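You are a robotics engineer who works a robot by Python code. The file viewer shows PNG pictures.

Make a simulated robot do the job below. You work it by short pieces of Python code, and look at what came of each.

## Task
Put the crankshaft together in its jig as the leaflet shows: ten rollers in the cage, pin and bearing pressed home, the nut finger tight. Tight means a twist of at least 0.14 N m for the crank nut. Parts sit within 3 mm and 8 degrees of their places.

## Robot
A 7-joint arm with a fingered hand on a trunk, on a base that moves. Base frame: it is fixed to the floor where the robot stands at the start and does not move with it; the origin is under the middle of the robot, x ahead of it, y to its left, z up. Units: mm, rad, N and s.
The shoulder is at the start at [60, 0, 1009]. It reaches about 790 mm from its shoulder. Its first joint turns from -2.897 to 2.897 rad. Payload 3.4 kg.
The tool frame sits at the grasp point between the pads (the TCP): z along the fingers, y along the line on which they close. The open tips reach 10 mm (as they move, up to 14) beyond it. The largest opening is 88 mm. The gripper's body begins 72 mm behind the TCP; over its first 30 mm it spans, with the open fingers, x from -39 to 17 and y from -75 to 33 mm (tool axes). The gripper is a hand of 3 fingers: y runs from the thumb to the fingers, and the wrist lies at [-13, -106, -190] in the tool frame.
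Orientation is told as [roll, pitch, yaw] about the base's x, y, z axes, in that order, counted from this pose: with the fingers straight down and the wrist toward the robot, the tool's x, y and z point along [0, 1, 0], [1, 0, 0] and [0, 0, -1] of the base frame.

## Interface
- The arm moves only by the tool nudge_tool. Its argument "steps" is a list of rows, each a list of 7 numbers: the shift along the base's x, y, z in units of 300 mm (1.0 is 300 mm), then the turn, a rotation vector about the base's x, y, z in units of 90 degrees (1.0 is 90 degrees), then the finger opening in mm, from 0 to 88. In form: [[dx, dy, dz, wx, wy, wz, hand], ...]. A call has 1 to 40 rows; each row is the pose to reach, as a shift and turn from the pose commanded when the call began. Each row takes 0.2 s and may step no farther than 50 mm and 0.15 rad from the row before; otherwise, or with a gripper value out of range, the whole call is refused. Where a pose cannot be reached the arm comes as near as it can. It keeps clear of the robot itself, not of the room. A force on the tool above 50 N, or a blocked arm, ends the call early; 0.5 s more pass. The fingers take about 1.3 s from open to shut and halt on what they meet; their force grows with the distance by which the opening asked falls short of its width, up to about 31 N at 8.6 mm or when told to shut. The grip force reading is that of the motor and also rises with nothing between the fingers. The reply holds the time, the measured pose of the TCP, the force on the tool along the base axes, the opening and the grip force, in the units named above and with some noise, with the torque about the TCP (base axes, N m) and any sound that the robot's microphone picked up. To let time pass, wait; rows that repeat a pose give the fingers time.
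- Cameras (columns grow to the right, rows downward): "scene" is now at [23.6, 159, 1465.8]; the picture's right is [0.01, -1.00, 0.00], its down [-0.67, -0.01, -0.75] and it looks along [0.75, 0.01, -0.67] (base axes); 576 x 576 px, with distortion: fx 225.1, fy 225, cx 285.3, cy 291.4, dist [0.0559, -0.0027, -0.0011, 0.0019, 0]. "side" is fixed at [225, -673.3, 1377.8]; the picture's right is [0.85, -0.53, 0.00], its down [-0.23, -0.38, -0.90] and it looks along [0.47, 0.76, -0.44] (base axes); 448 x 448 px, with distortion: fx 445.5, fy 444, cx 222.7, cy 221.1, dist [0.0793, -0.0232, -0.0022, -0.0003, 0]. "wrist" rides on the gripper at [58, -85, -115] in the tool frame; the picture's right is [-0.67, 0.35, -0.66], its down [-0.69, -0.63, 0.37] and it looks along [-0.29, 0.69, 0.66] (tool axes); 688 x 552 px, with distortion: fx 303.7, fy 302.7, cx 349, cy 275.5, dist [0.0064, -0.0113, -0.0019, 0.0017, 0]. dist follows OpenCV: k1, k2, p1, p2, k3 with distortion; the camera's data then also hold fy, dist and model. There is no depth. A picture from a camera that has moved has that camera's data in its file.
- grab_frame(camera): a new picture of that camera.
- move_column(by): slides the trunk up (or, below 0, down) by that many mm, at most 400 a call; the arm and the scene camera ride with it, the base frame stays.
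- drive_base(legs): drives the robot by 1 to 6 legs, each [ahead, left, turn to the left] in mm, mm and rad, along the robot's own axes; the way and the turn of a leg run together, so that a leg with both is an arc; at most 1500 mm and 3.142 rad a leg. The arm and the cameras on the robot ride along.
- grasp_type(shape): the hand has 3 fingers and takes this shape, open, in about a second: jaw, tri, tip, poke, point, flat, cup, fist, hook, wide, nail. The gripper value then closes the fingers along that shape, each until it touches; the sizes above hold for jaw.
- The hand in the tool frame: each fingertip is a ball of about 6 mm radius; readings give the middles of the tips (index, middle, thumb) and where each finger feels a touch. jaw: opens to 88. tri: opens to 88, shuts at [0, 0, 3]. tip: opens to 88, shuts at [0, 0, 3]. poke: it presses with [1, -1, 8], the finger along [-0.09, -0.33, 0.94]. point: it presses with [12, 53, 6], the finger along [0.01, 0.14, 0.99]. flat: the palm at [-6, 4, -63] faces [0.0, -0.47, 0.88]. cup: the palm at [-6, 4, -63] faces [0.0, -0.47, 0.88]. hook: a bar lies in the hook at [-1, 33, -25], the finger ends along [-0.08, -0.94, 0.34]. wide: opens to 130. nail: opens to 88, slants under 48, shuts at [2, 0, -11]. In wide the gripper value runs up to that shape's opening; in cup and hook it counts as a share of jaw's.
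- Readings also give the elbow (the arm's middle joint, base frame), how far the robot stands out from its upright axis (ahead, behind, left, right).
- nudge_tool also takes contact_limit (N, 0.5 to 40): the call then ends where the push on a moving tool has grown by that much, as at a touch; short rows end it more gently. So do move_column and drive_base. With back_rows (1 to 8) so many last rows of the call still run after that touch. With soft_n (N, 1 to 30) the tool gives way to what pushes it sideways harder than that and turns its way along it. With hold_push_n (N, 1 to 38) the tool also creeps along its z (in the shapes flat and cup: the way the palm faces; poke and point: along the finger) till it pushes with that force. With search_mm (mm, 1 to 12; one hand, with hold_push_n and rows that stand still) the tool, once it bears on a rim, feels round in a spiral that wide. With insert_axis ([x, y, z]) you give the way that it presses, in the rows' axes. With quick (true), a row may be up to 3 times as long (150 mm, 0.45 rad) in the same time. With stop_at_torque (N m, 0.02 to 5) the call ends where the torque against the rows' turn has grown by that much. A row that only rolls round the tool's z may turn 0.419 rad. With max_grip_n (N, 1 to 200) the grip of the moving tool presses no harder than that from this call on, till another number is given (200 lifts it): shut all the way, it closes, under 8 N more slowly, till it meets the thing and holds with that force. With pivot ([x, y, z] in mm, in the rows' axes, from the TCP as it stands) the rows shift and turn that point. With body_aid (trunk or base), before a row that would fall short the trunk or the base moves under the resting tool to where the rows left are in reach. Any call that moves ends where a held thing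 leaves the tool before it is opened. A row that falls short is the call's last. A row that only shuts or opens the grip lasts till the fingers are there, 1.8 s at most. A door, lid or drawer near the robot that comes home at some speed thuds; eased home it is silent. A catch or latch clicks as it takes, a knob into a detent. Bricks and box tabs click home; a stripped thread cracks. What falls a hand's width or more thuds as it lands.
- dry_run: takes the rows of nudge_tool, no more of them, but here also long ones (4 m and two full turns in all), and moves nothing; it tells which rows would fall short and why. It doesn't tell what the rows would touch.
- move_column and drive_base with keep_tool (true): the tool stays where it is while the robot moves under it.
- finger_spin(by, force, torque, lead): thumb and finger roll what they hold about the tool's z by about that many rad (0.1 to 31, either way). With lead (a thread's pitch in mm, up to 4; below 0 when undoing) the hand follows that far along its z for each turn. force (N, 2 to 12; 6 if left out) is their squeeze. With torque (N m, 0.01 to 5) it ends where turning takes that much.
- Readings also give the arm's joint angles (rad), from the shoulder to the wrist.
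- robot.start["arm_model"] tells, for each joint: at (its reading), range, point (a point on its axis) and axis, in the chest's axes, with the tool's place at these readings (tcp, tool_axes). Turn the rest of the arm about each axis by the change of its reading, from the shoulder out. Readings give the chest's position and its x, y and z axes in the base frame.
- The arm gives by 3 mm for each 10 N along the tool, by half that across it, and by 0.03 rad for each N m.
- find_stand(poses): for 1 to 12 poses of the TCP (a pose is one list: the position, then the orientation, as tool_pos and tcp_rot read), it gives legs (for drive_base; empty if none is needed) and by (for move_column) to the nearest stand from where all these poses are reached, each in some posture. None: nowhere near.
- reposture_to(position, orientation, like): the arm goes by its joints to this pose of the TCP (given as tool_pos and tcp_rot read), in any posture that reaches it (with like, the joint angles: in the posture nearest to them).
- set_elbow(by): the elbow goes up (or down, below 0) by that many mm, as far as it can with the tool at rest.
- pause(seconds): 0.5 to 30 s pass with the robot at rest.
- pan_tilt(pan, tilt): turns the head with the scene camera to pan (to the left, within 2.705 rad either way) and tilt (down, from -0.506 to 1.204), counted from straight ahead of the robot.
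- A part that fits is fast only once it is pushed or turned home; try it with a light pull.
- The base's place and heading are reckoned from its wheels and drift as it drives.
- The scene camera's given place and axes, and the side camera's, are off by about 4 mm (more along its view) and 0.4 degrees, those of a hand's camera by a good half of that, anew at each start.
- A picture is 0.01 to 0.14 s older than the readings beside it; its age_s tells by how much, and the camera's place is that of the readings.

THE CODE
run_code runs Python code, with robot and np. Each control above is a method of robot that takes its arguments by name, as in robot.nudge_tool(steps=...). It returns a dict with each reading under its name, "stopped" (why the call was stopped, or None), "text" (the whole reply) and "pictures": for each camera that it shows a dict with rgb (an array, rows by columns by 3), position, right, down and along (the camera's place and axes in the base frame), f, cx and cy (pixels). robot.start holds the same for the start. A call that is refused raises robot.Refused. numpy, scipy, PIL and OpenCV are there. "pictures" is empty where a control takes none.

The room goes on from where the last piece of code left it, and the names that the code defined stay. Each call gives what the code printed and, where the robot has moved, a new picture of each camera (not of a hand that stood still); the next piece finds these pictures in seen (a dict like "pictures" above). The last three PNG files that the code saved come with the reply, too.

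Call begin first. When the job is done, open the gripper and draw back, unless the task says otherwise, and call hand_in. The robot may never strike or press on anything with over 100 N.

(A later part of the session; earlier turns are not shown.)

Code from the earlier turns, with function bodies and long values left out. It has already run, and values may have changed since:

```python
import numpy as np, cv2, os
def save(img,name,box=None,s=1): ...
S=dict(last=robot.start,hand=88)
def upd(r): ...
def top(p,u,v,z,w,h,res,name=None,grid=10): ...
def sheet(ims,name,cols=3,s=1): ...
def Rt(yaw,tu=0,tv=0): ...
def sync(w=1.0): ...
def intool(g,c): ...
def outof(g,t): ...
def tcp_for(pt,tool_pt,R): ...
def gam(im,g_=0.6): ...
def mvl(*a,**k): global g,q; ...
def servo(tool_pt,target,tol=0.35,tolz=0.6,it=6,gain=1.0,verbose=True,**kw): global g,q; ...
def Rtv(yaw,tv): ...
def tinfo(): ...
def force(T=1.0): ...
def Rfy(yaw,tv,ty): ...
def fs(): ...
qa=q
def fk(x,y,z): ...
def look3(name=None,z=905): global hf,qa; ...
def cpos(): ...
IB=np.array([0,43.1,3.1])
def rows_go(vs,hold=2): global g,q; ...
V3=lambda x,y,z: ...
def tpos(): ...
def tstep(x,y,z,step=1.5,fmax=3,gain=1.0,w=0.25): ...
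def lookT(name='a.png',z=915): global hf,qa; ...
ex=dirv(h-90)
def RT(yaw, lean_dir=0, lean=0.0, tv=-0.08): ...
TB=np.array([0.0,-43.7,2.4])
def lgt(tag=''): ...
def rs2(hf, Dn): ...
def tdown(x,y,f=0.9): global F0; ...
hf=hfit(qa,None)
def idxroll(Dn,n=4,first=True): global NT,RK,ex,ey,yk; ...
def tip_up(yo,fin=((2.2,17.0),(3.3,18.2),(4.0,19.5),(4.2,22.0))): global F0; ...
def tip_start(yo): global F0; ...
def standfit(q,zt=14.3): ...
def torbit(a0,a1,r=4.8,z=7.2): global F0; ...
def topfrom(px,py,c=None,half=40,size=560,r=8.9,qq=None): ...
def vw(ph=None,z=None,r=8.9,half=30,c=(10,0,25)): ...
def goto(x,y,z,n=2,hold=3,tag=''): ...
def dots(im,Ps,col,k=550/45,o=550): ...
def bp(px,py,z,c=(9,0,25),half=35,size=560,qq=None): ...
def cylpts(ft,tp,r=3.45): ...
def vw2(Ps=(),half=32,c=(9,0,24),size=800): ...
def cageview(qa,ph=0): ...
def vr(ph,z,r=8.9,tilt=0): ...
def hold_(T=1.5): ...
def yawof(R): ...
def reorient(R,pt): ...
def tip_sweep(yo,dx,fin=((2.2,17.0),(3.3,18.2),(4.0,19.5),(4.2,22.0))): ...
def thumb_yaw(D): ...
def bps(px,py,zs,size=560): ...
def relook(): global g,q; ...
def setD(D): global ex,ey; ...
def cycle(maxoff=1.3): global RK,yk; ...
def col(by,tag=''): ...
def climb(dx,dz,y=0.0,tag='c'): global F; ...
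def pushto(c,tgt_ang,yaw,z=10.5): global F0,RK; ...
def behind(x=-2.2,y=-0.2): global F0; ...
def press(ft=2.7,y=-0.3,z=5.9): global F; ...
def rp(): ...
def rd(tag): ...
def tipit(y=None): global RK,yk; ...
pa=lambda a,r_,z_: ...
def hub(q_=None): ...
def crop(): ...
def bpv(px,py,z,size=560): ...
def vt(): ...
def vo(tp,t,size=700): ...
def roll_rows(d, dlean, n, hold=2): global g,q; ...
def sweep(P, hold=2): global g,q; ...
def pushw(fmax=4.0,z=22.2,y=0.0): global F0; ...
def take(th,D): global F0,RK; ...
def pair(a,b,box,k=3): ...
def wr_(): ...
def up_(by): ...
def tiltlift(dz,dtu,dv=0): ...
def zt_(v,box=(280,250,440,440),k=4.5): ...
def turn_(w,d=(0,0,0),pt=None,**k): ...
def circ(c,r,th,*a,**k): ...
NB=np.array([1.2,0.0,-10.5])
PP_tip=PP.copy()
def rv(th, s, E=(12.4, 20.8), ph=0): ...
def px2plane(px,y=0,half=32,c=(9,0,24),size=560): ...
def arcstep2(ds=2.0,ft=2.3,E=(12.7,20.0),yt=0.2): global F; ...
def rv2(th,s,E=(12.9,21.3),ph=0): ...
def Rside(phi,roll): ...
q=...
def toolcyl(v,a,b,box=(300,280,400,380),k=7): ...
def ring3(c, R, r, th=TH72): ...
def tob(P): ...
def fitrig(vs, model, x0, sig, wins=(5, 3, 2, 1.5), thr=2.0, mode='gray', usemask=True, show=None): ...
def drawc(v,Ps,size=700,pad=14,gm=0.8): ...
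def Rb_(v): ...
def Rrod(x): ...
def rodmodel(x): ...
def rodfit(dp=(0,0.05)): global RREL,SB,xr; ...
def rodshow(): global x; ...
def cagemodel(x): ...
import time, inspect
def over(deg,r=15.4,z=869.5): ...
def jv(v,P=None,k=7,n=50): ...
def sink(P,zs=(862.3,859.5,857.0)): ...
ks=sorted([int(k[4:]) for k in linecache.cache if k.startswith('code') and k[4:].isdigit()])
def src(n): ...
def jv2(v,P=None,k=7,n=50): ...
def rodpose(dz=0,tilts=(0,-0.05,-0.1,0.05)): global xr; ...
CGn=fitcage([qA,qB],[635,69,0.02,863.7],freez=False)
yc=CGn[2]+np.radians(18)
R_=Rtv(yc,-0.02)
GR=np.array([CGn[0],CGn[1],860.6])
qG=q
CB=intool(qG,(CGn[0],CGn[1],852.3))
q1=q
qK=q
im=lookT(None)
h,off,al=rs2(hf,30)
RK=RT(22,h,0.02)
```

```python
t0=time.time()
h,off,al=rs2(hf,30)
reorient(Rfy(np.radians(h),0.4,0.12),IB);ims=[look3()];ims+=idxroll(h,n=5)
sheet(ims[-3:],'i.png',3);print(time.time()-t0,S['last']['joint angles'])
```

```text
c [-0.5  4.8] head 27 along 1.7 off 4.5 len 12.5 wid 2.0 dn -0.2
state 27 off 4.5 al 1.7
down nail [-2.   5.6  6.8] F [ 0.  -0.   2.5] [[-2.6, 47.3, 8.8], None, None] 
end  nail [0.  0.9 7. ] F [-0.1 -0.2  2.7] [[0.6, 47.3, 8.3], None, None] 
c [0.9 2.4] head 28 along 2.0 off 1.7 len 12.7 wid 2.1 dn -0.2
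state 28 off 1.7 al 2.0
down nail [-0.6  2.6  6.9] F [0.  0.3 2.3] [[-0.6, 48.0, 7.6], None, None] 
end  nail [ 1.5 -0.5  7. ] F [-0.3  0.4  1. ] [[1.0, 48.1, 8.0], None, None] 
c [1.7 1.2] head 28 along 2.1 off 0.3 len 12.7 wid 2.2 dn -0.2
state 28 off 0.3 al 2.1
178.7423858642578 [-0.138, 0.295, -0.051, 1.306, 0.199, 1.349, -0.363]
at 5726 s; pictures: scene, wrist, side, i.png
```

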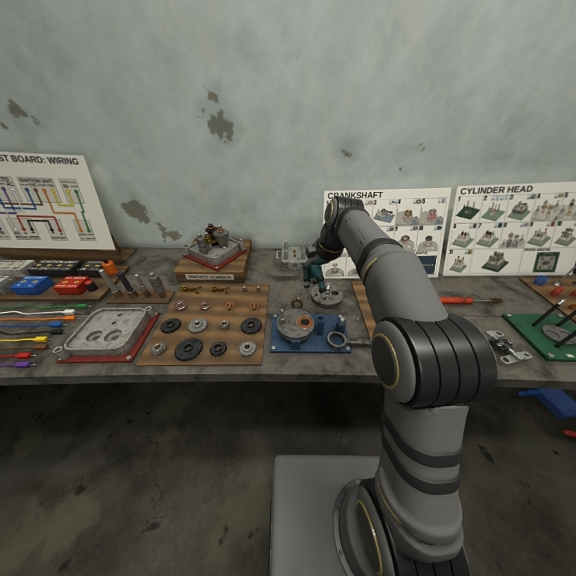

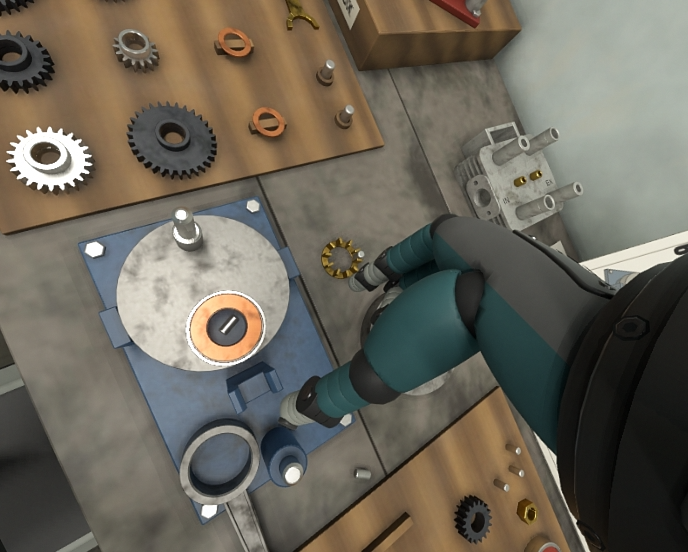

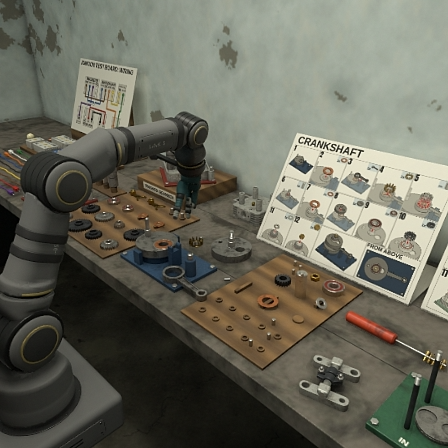

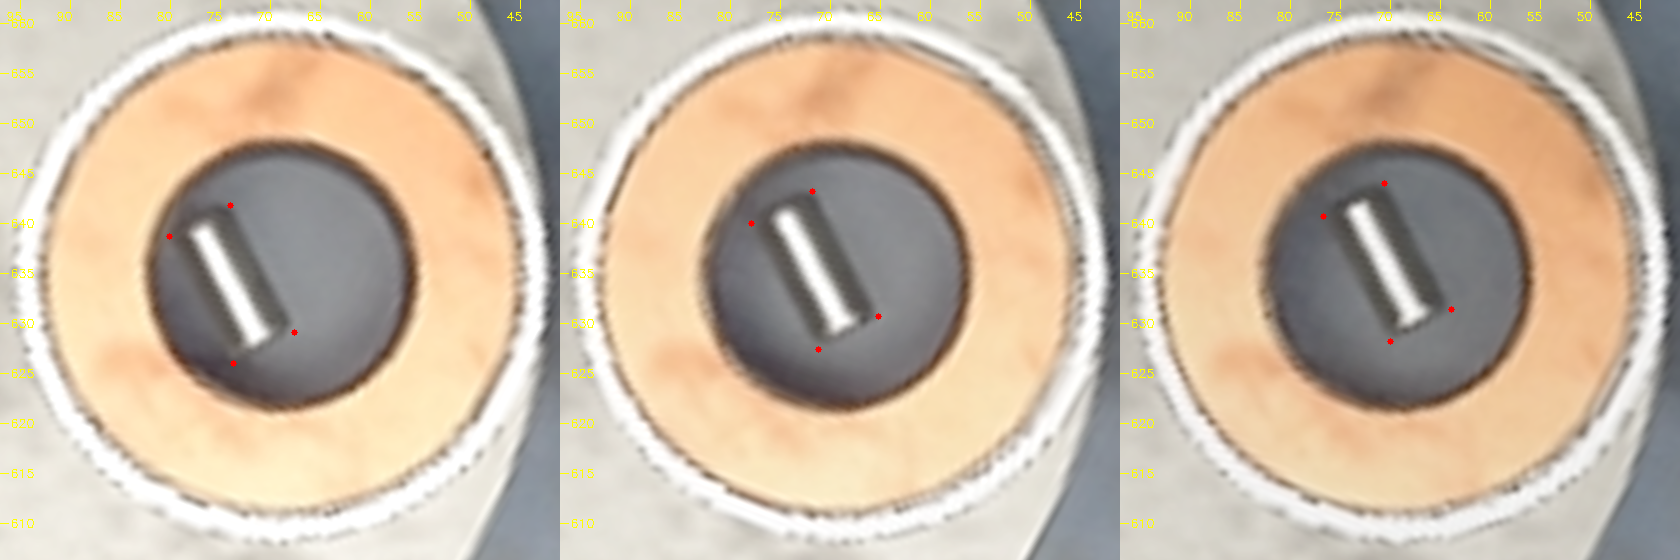

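```python
t0=time.time();res=tipit(28);print(res,time.time()-t0)
if res=='up': c=standfit(qa)
save(hf['im'],'i.png')
```

```text
D 28 off 0.3 al 2.1 yaw 28
c [1.7 1.2] head 28 along 2.1 off 0.2 len 12.5 wid 2.4 dn -0.2
over thumb x -2.6 y -0.1 z 46.5 | Fx 0.0 Fy 0.0 Fz 0.0   
 thumb x -3.4 y 1.0 z 12.2 | Fx -0.2 Fy -0.0 Fz 0.6 touch dx -0.0 dy -0.5 dz -6.1  
 thumb x -4.0 y 0.9 z 11.6 | Fx -0.0 Fy -0.2 Fz 1.1 touch dx 0.0 dy 0.1 dz -5.3  
drag thumb x -0.8 y 0.3 z 11.6 | Fx -0.2 Fy 0.2 Fz 1.8 touch dx 0.4 dy 0.1 dz -6.2  
c [4.3 2. ] head 28 along 4.7 off -0.3 len 12.5 wid 2.4 dn -0.2
over thumb x -1.4 y -0.3 z 46.1 | Fx 0.0 Fy 0.0 Fz 0.0   
set thumb x -4.4 y 0.2 z 14.1 | Fx 0.0 Fy 0.0 Fz 0.0   
 thumb x -6.0 y -0.4 z 10.1 | Fx -0.2 Fy -0.1 Fz -0.0   
 thumb x -5.0 y -0.2 z 8.4 | Fx -1.3 Fy -0.1 Fz 1.8 touch dx 1.7 dy -0.2 dz -2.6  
 thumb x -5.3 y -0.1 z 6.6 | Fx -2.9 Fy 0.2 Fz 4.7 touch dx 1.1 dy -0.5 dz -0.8  
 thumb x -4.3 y -0.3 z 4.7 | Fx -2.2 Fy 0.0 Fz 3.6 touch dx -3.3 dy 0.2 dz 0.0  
 thumb x -6.0 y -0.3 z 5.1 | Fx -2.7 Fy 0.7 Fz 3.8 touch dx -1.6 dy -0.0 dz 0.0  
s1 thumb x -0.4 y 0.3 z 12.1 | Fx -2.0 Fy -0.5 Fz 1.6 touch dx -0.7 dy 0.6 dz -5.4  
fin thumb x 4.7 y -0.6 z 22.7 | Fx -0.4 Fy -0.2 Fz -0.2   
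c [3.7 3. ] head 28 along 4.7 off 0.9 len 12.6 wid 2.5 dn -0.2
lying 146.04096341133118
at 5777 s; pictures: scene, wrist, side, a.png, i.png
```

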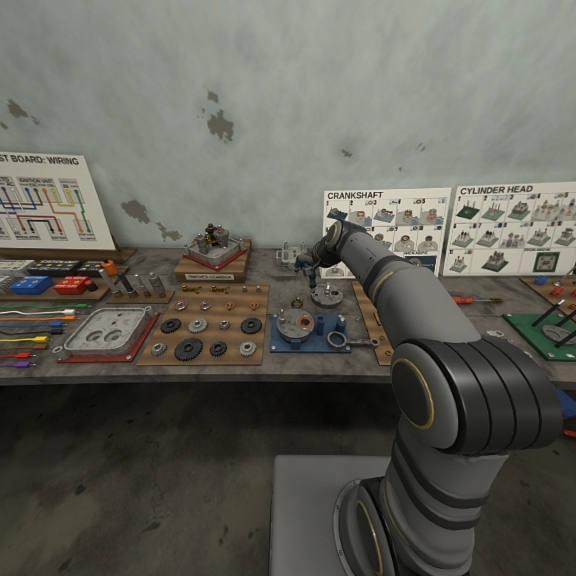

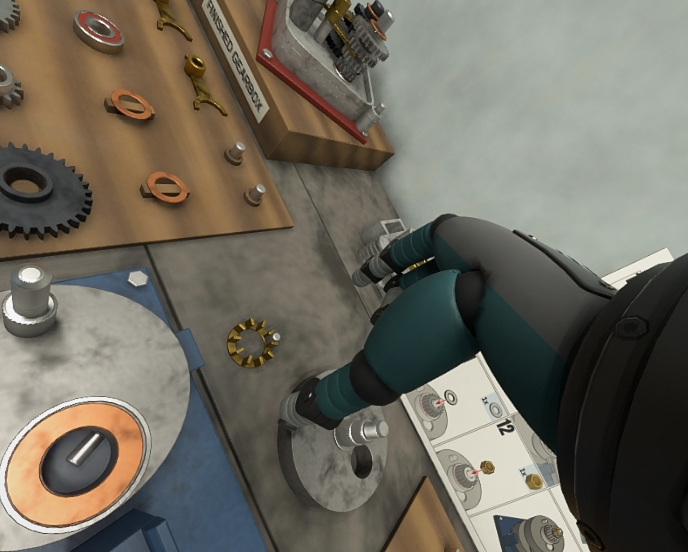

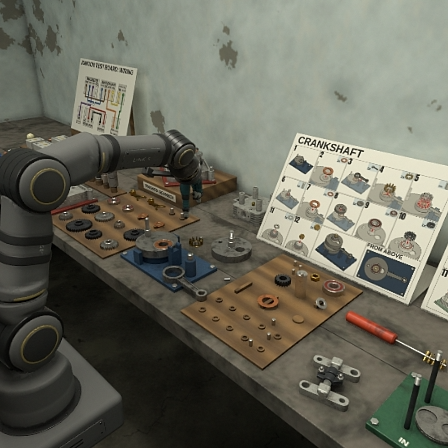

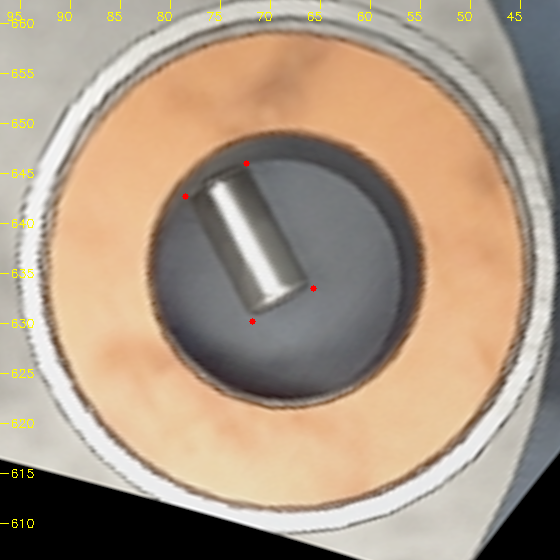

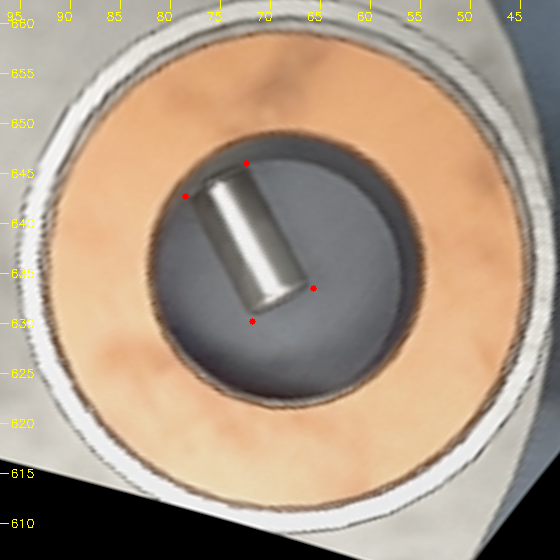

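```python
def arcpts(Re=4.0,s0=2.3,ths=(10,20,30,40,50,60,70)):
    o=[]
    for t in np.radians(ths):
        C=np.array([min(11.86,12.35-3.45*np.sin(t)),3.45*np.cos(t)]);a=np.array([-np.cos(t),np.sin(t)]);e=np.array([np.sin(t),np.cos(t)])
        o.append(C+(14+Re)*a+max(s0-4.0*t,-2.6)*e)
    return o
t0=time.time();h,off,al=rs2(hf,28);setD(h);RK=RT(28,h,0.02)
mvl(d=(0,0,10));mvl(tcp_for(fk(-3,off,50),TB,RK),RK);mvl(d=fk(-4,off,27)-outof(q,TB),step=6)
mvl(d=fk(-5.6,off,15)-outof(q,TB),step=4);servo(TB,fk(-5.8,off,14.5),tol=0.4,tolz=1.0,it=3,gain=0.8,verbose=False);F0=force(1.2);lgt('set')
col(6.0-tpos()[2]);F=hold_(0.8)
print([p.round(1) for p in arcpts()],time.time()-t0)
```

```text
set thumb x -5.8 y 0.6 z 15.2 | Fx 0.0 Fy 0.0 Fz 0.0   
 thumb x -5.7 y 0.5 z 8.4 | Fx 0.4 Fy 0.3 Fz 5.1 touch dx -0.6 dy -0.7 dz -2.1  
held ang 49 thumb x -5.7 y 0.5 z 8.4 | Fx -0.4 Fy -0.4 Fz 5.3 touch dx -1.8 dy 0.9 dz -1.4  
[array([-5.7,  8.1]), array([-5.4, 10.2]), array([-4.9, 12.2]), array([-4. , 13.8]), array([-2.8, 15.2]), array([-1.3, 16.4]), array([ 0.5, 17.2])] 20.059802055358887
at 5784 s; pictures: scene, wrist, side
```

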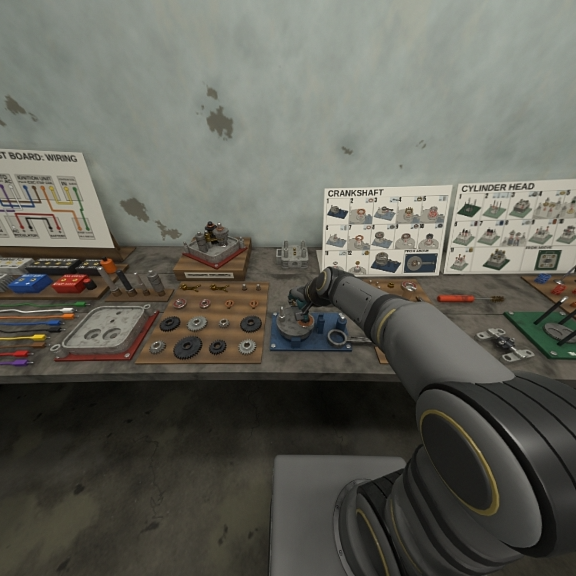

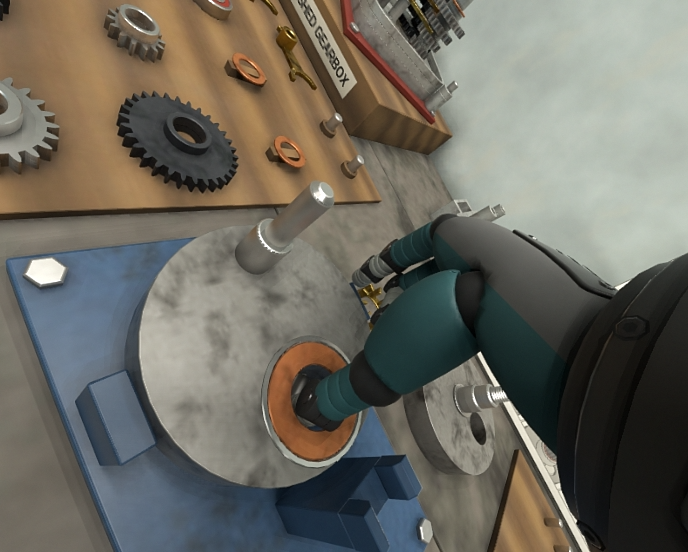

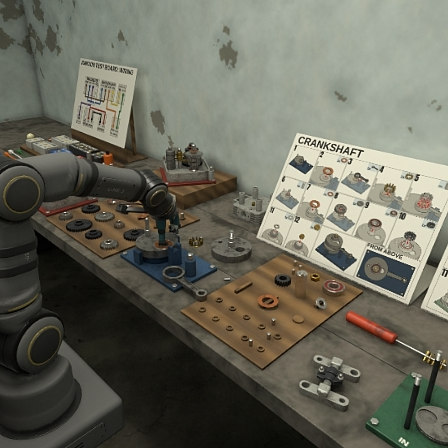

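```python
col(-3.0);F=hold_(0.6)
b=tpos();P_=arcpts()
sag=0.3*max(F[2],0)
rows_go([V3(p[0]-b[0],(0.6-b[1])*0.5,p[1]-b[2]+sag) for p in P_[:4]],hold=3);F=hold_(0.6);relook();lgt('half')
save(zt_(q,(260,330,380,460),6),'i.png')
```

```text
thumb x -5.9 y 0.5 z 7.0 | Fx 1.2 Fy 0.7 Fz 9.8 touch dx -2.4 dy 1.3 dz 0.2  
held ang 135 thumb x -5.9 y 0.5 z 7.0 | Fx 0.9 Fy -0.9 Fz 9.2 touch dx -2.2 dy 0.8 dz 1.2  
held ang 46 thumb x -3.6 y 0.0 z 12.8 | Fx -0.4 Fy -0.4 Fz -0.2   
half thumb x -3.6 y 0.0 z 12.8 | Fx -0.4 Fy -0.4 Fz -0.2
at 5788 s; pictures: scene, wrist, side, i.png
```

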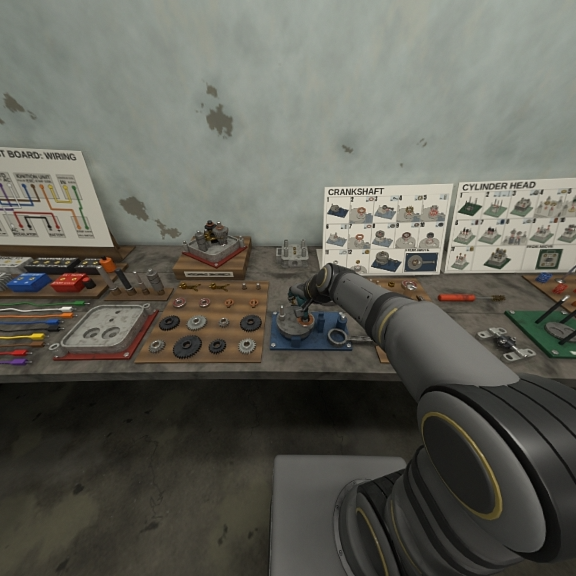

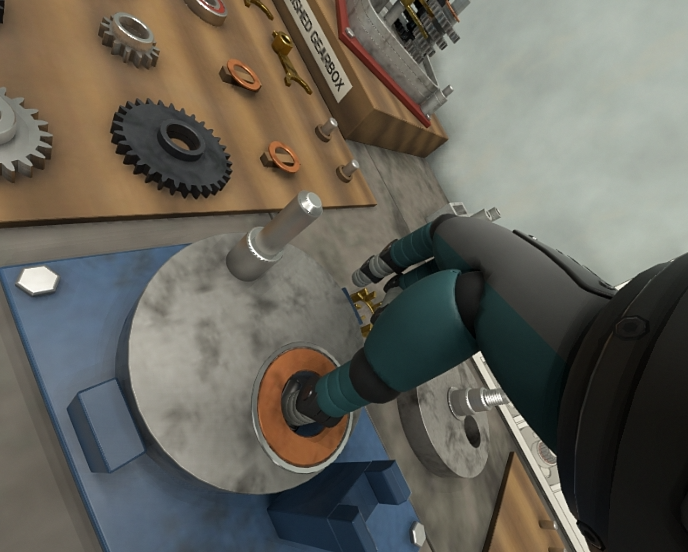

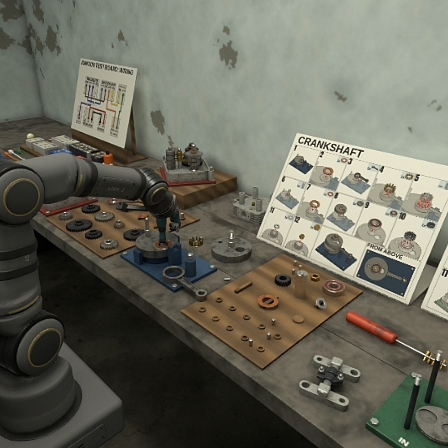

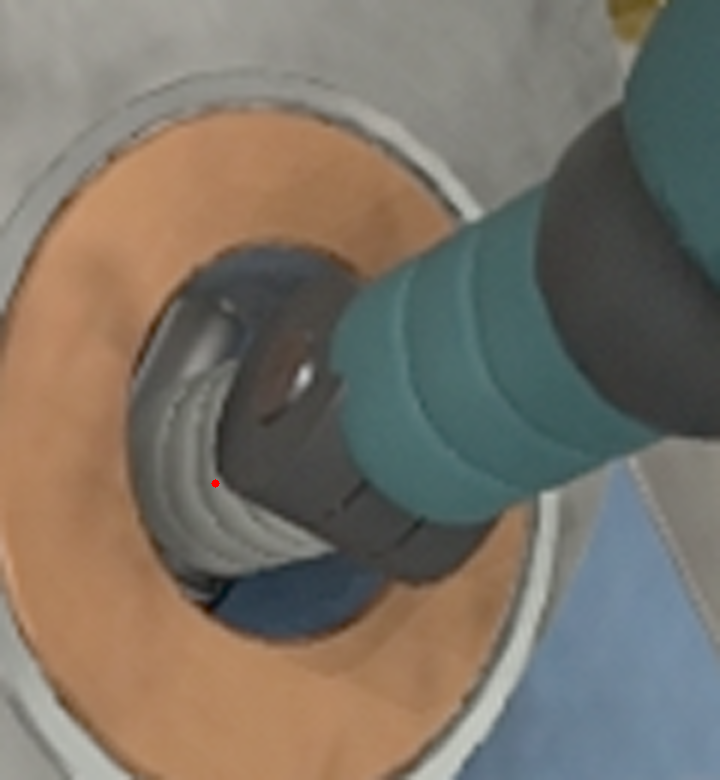

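```python
t0=time.time();yo=0.7
goto(-5.3,yo,13.5,hold=2);goto(-5.4,yo,4.2,n=4,hold=3,tag='down');print(S['last']['fingertips'][2])
for x in (-4.2,-3.2):
    b=tpos();rows_go([V3((x-b[0])*k/2,(yo-b[1])*k/2,np.clip(5.2-b[2],-1.0,0.5)*k/2) for k in (1,2)],hold=4);lgt('push');print(S['last']['fingertips'][2],S['last']['grip_force'])
save(zt_(q,(260,330,380,460),6),'i.png');print(time.time()-t0)
```

```text
thumb x -4.9 y 0.9 z 13.5 | Fx 0.2 Fy -0.6 Fz -0.6   
down thumb x -6.2 y 1.2 z 6.8 | Fx 1.2 Fy -0.6 Fz 7.8 touch dx -1.8 dy -0.3 dz 1.0  
[-0.4, -44.5, 2.1]
push thumb x -4.5 y 0.2 z 6.0 | Fx -1.5 Fy -1.2 Fz 6.5 touch dx -3.6 dy 1.2 dz 0.1  
[0.2, -46.2, 2.9] 0.1
push thumb x -4.7 y -0.1 z 4.8 | Fx -4.9 Fy -1.1 Fz 6.4 touch dx -3.1 dy 1.1 dz 0.3  
[0.2, -46.2, 2.9] 0.1
16.873775720596313
at 5794 s; pictures: scene, wrist, side, i.png
```

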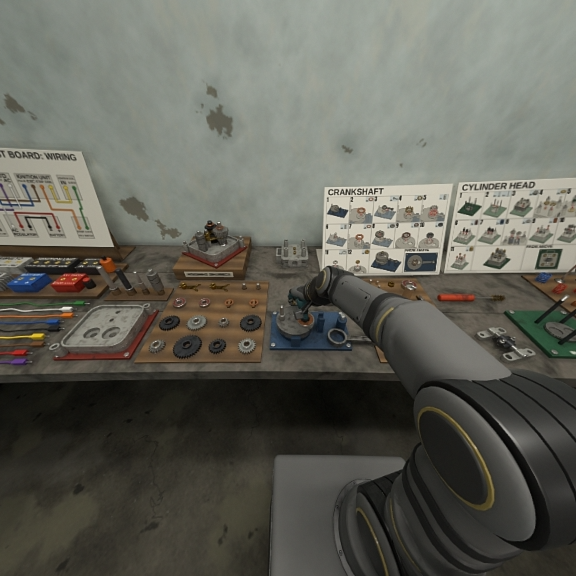

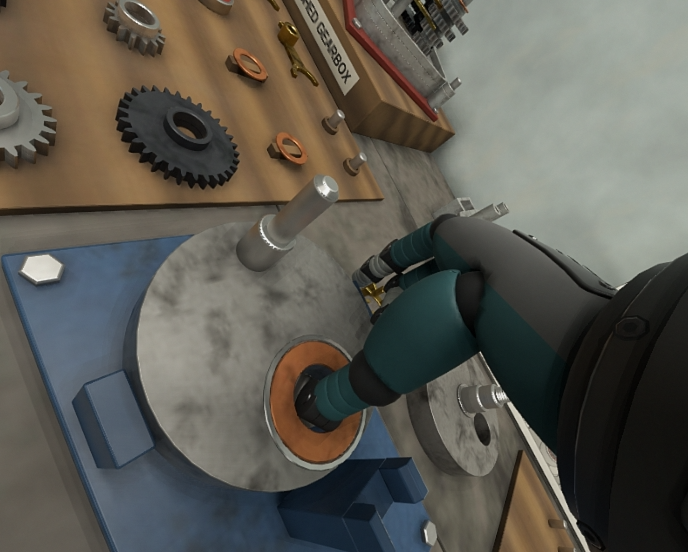

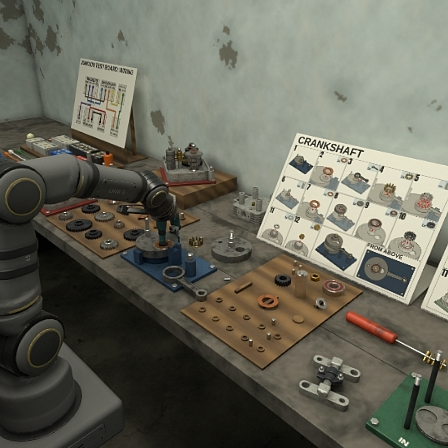

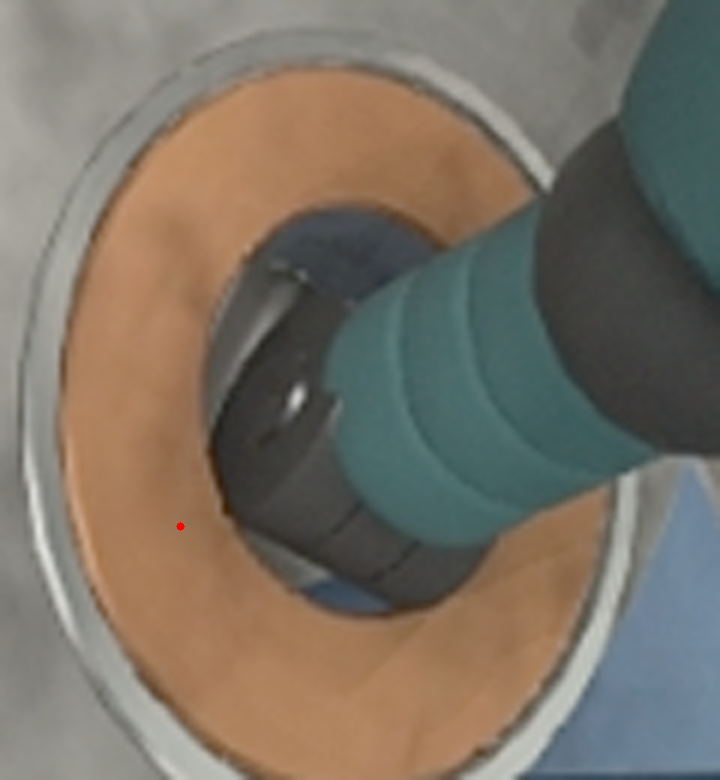

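```python
ims=[zt_(q,(270,340,350,430),7)]
for x,z in ((-4.3,8.6),(-3.6,11.0)):
    b=tpos();F=fs()-F0;rows_go([V3((x-b[0])*k/2,(0.5-b[1])*k/2*0.6,(z-b[2]+0.25*max(F[2],0))*k/2) for k in (1,2)],hold=3);lgt('rise');print(S['last']['fingertips'][2]);ims.append(zt_(q,(270,340,350,430),7))
sheet(ims,'i.png',3)
```

```text
rise thumb x -5.2 y 1.3 z 9.7 | Fx -7.7 Fy -1.4 Fz 3.9 touch dx 2.9 dy -0.5 dz -3.0  
[0.1, -43.3, 2.8]
rise thumb x -2.5 y 1.1 z 11.1 | Fx -4.4 Fy -0.4 Fz 3.7 touch dx 3.3 dy 0.8 dz -5.4  
[1.0, -39.9, 2.8]
at 5796 s; pictures: scene, wrist, side, i.png
```

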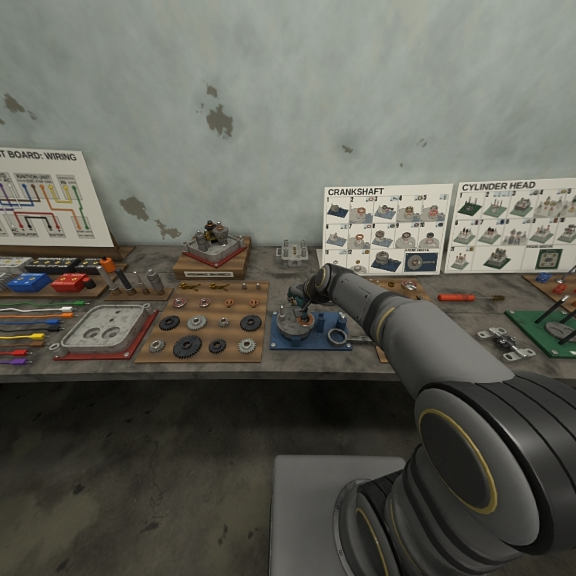

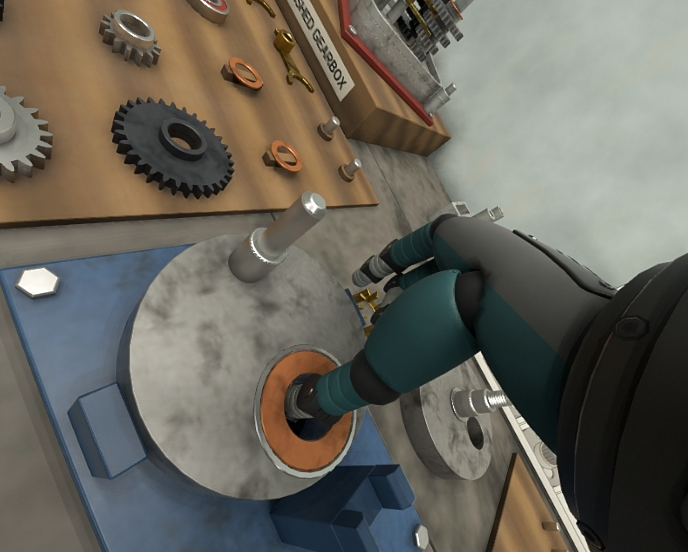

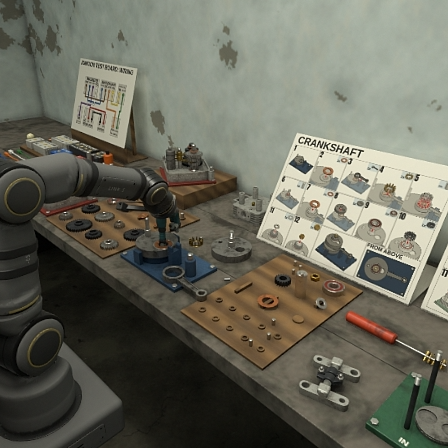

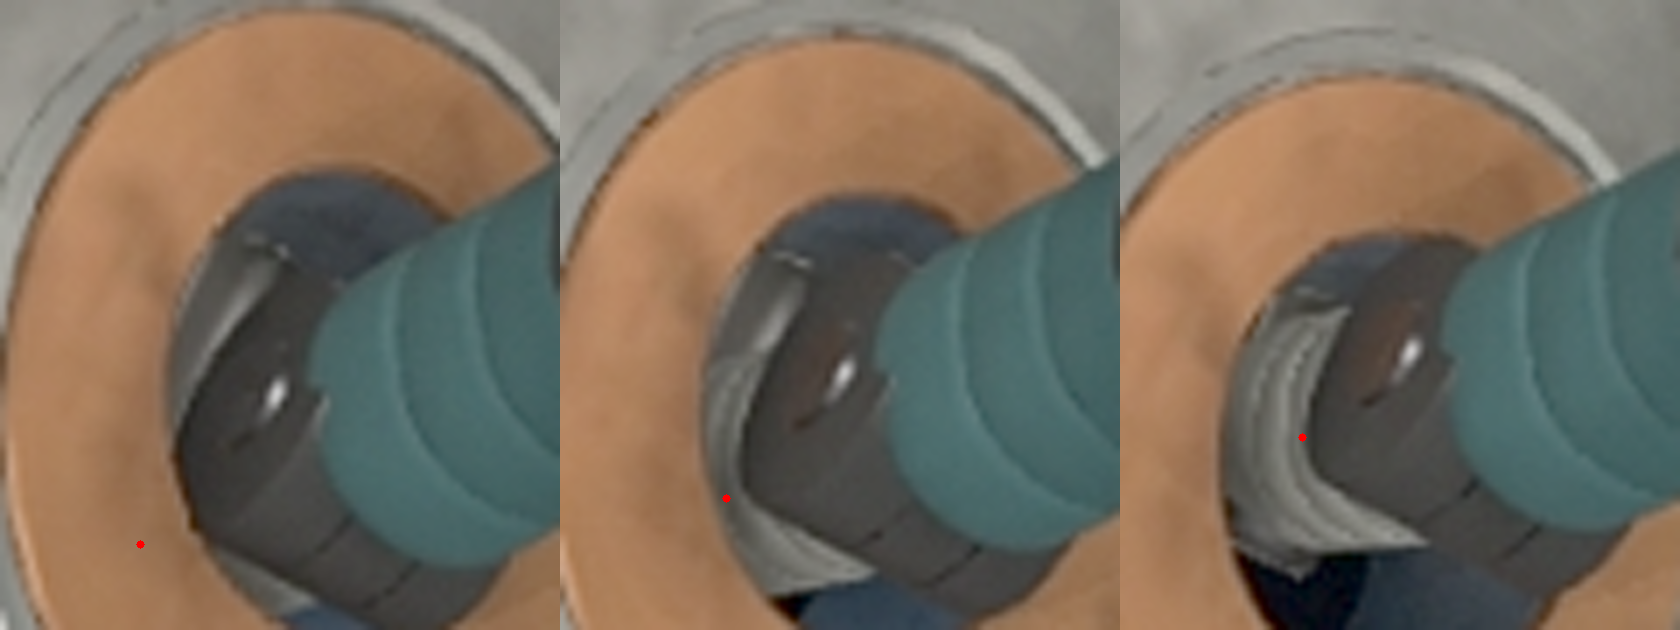

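```python
goto(-1,0.5,16,n=3,hold=1);print(S['last']['fingertips'])
import re
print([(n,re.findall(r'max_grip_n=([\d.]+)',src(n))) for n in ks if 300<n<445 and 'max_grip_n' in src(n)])
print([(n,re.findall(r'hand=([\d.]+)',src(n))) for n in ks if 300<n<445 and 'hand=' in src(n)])
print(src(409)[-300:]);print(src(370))
save(lookT(None),'i.png'); print(S['last']['fingertips'])
```

```text
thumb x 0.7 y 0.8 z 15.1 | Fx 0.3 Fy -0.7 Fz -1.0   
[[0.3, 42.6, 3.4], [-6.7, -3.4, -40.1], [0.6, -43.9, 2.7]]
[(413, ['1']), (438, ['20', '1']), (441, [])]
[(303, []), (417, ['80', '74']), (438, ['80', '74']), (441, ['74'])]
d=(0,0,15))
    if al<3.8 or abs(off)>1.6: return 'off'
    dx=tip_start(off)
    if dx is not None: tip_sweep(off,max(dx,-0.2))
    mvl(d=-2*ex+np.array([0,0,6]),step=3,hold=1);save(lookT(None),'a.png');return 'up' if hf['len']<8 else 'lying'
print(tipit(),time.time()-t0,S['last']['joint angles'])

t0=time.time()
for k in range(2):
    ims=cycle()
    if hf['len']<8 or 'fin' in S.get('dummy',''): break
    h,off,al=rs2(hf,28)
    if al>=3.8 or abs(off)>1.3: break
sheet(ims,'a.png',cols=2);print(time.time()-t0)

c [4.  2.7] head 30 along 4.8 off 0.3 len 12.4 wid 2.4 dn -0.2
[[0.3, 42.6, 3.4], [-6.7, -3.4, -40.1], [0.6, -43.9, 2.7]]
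at 5801 s; pictures: scene, wrist, side, i.png
```

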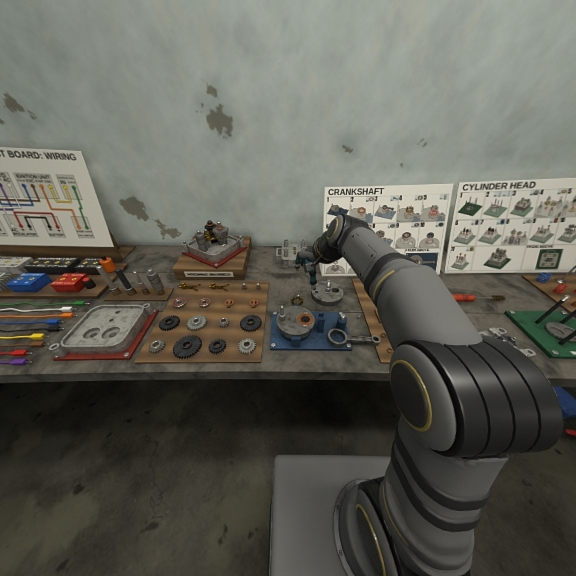

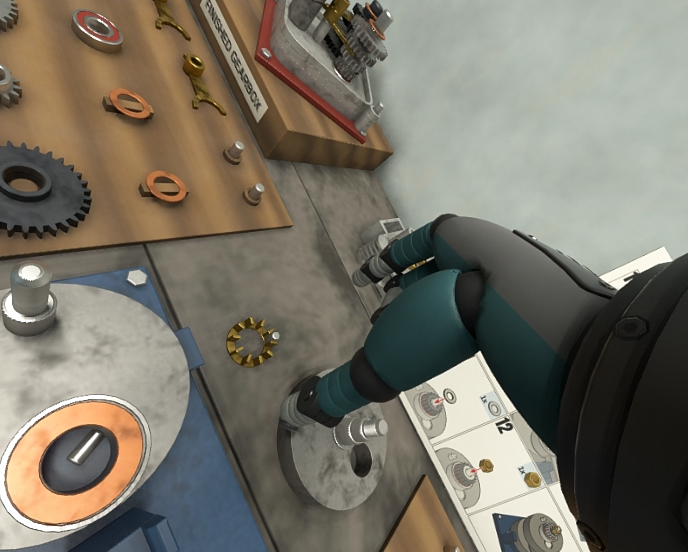

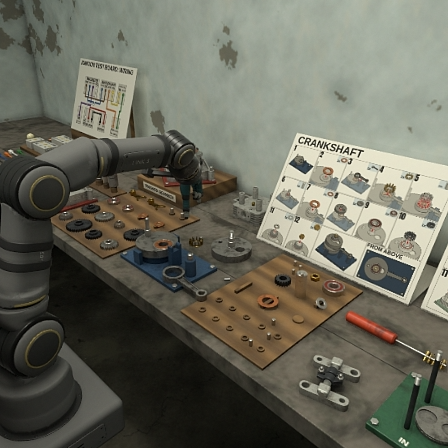

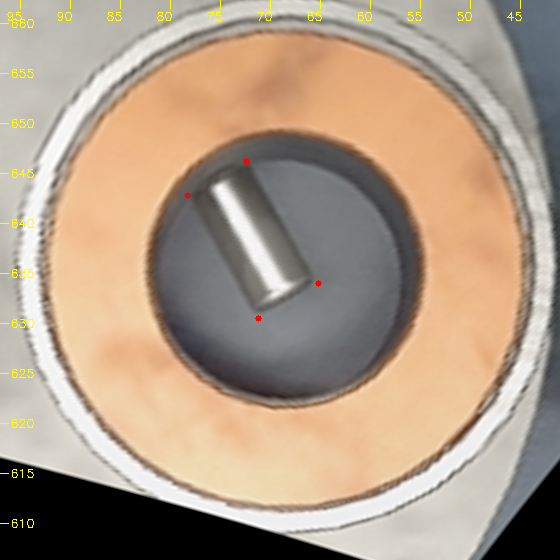

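```python
t0=time.time()
h,off,al=rs2(hf,30);setD(h);RK=RT(30,h,0.02);mvl(d=(0,0,5),max_grip_n=20)
mvl(tcp_for(fk(-3,off,50),TB,RK),RK);mvl(d=fk(-4,off,27)-outof(q,TB),step=6)
mvl(d=fk(-5.0,off,15)-outof(q,TB),step=4);servo(TB,fk(-5.0,off,14.5),tol=0.5,tolz=1.0,it=2,gain=0.8,verbose=False);F0=force(1.2);lgt('set')
for z in (10,7,5.6): tstep(-5.1,off,z,step=1.5,gain=0.95,w=0.1);print('      ',S['last']['fingertips'][2])
for i in range(3):
    if tpos()[2]<5.4: break
    tstep(-5.0,off,4.9,step=1,gain=0.9,w=0.0);print('      ',S['last']['fingertips'][2])
zf=tpos()[2]+0.1*max(0,(fs()-F0)[2])
for x in (-4.3,-3.8,-3.3,-2.8,-2.3):
    tstep(x,off,min(zf,5.4),step=1,gain=0.85,w=0.0);F=fs()-F0;print('      ',S['last']['fingertips'][2])
    if F@ex<-2.3 and tpos()[0]>-4.2: break
print(time.time()-t0)
```

```text
set thumb x -4.3 y 0.6 z 13.9 | Fx 0.0 Fy 0.0 Fz 0.0   
 thumb x -4.7 y 0.4 z 10.2 | Fx -0.2 Fy -0.1 Fz 0.9 touch dx 1.7 dy -0.6 dz -4.7  
       [0.6, -43.9, 2.7]
 thumb x -5.9 y 0.6 z 7.8 | Fx -0.6 Fy -0.1 Fz 2.2 touch dx 0.3 dy 0.5 dz -1.3  
       [0.6, -43.9, 2.7]
 thumb x -5.4 y -0.2 z 5.9 | Fx -1.9 Fy 0.1 Fz 3.7 touch dx -1.9 dy 1.2 dz -0.0  
       [0.1, -44.9, 2.1]
 thumb x -5.7 y 0.1 z 5.1 | Fx -3.2 Fy 0.8 Fz 3.3 touch dx -0.1 dy -0.3 dz -0.6  
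       [0.1, -43.6, 2.1]
 thumb x -5.6 y 0.5 z 5.0 | Fx -4.9 Fy -0.3 Fz 3.8 touch dx -1.0 dy -0.2 dz -0.6  
       [-0.2, -45.0, 2.5]
 thumb x -5.0 y 0.4 z 4.9 | Fx -6.6 Fy -0.0 Fz 3.9 touch dx 0.4 dy -0.1 dz -0.6  
       [-0.2, -45.0, 2.5]
 thumb x -3.9 y -0.2 z 5.0 | Fx -9.8 Fy -0.1 Fz 1.1 touch dx 0.8 dy 0.7 dz 1.1  
       [0.7, -46.1, 1.0]
55.093419790267944
at 5819 s; pictures: scene, wrist, side
```

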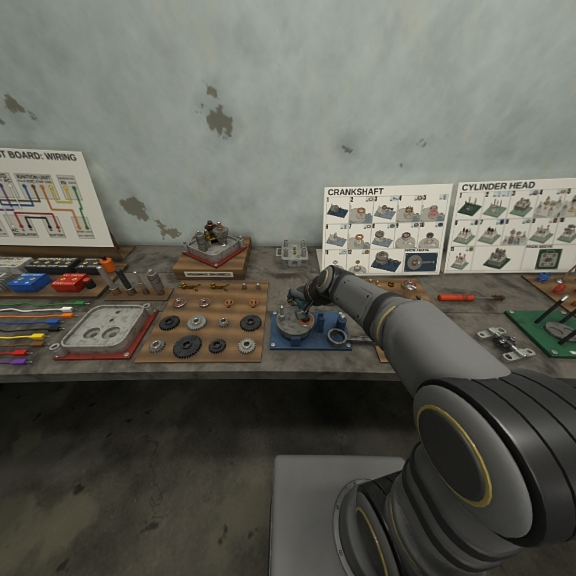

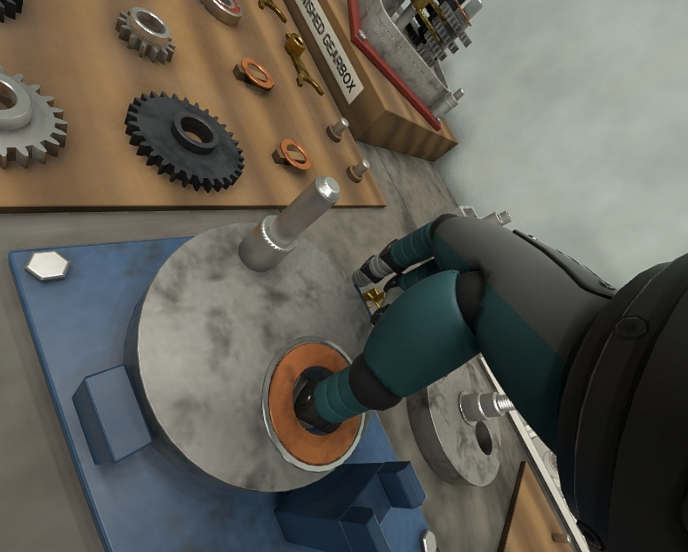

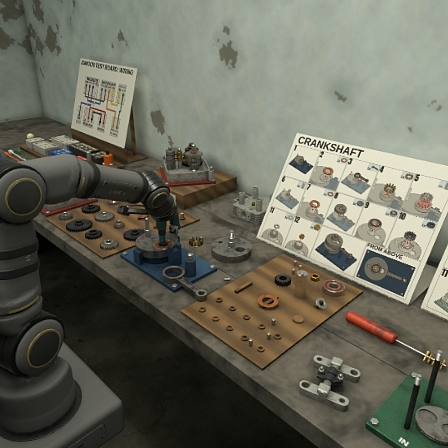

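```python
rows_go([V3(-0.6,0.2,0.2),V3(-1.2,0.4,0.4)],hold=3);lgt('ease');ims=[zt_(q,(270,340,350,430),5)]
for k in range(3):
    rows_go([V3(0.05,0,0.5),V3(0.1,0,1.0),V3(0.15,0,1.5)],hold=3);lgt('rise');print('     ',S['last']['fingertips'][2]);ims.append(zt_(q,(270,340,350,430),5))
sheet(ims,'i.png',4)
```

```text
ease thumb x -5.6 y 0.2 z 5.7 | Fx -10.5 Fy -0.4 Fz 0.6 touch dx 2.4 dy 0.4 dz -0.4  
rise thumb x -3.3 y -0.6 z 10.6 | Fx -6.4 Fy -0.4 Fz 8.6 touch dx 4.2 dy 0.3 dz -5.7  
      [1.0, -40.3, 3.4]
rise thumb x -1.4 y -0.0 z 10.7 | Fx -0.7 Fy -0.9 Fz 5.7 touch dx 0.9 dy 0.6 dz -4.2  
      [1.8, -41.9, 2.9]
rise thumb x -0.4 y 0.6 z 11.4 | Fx 1.0 Fy 0.3 Fz 2.2 touch dx -1.0 dy 1.6 dz -6.3  
      [2.0, -44.0, 3.4]
at 5825 s; pictures: scene, wrist, side, i.png
```

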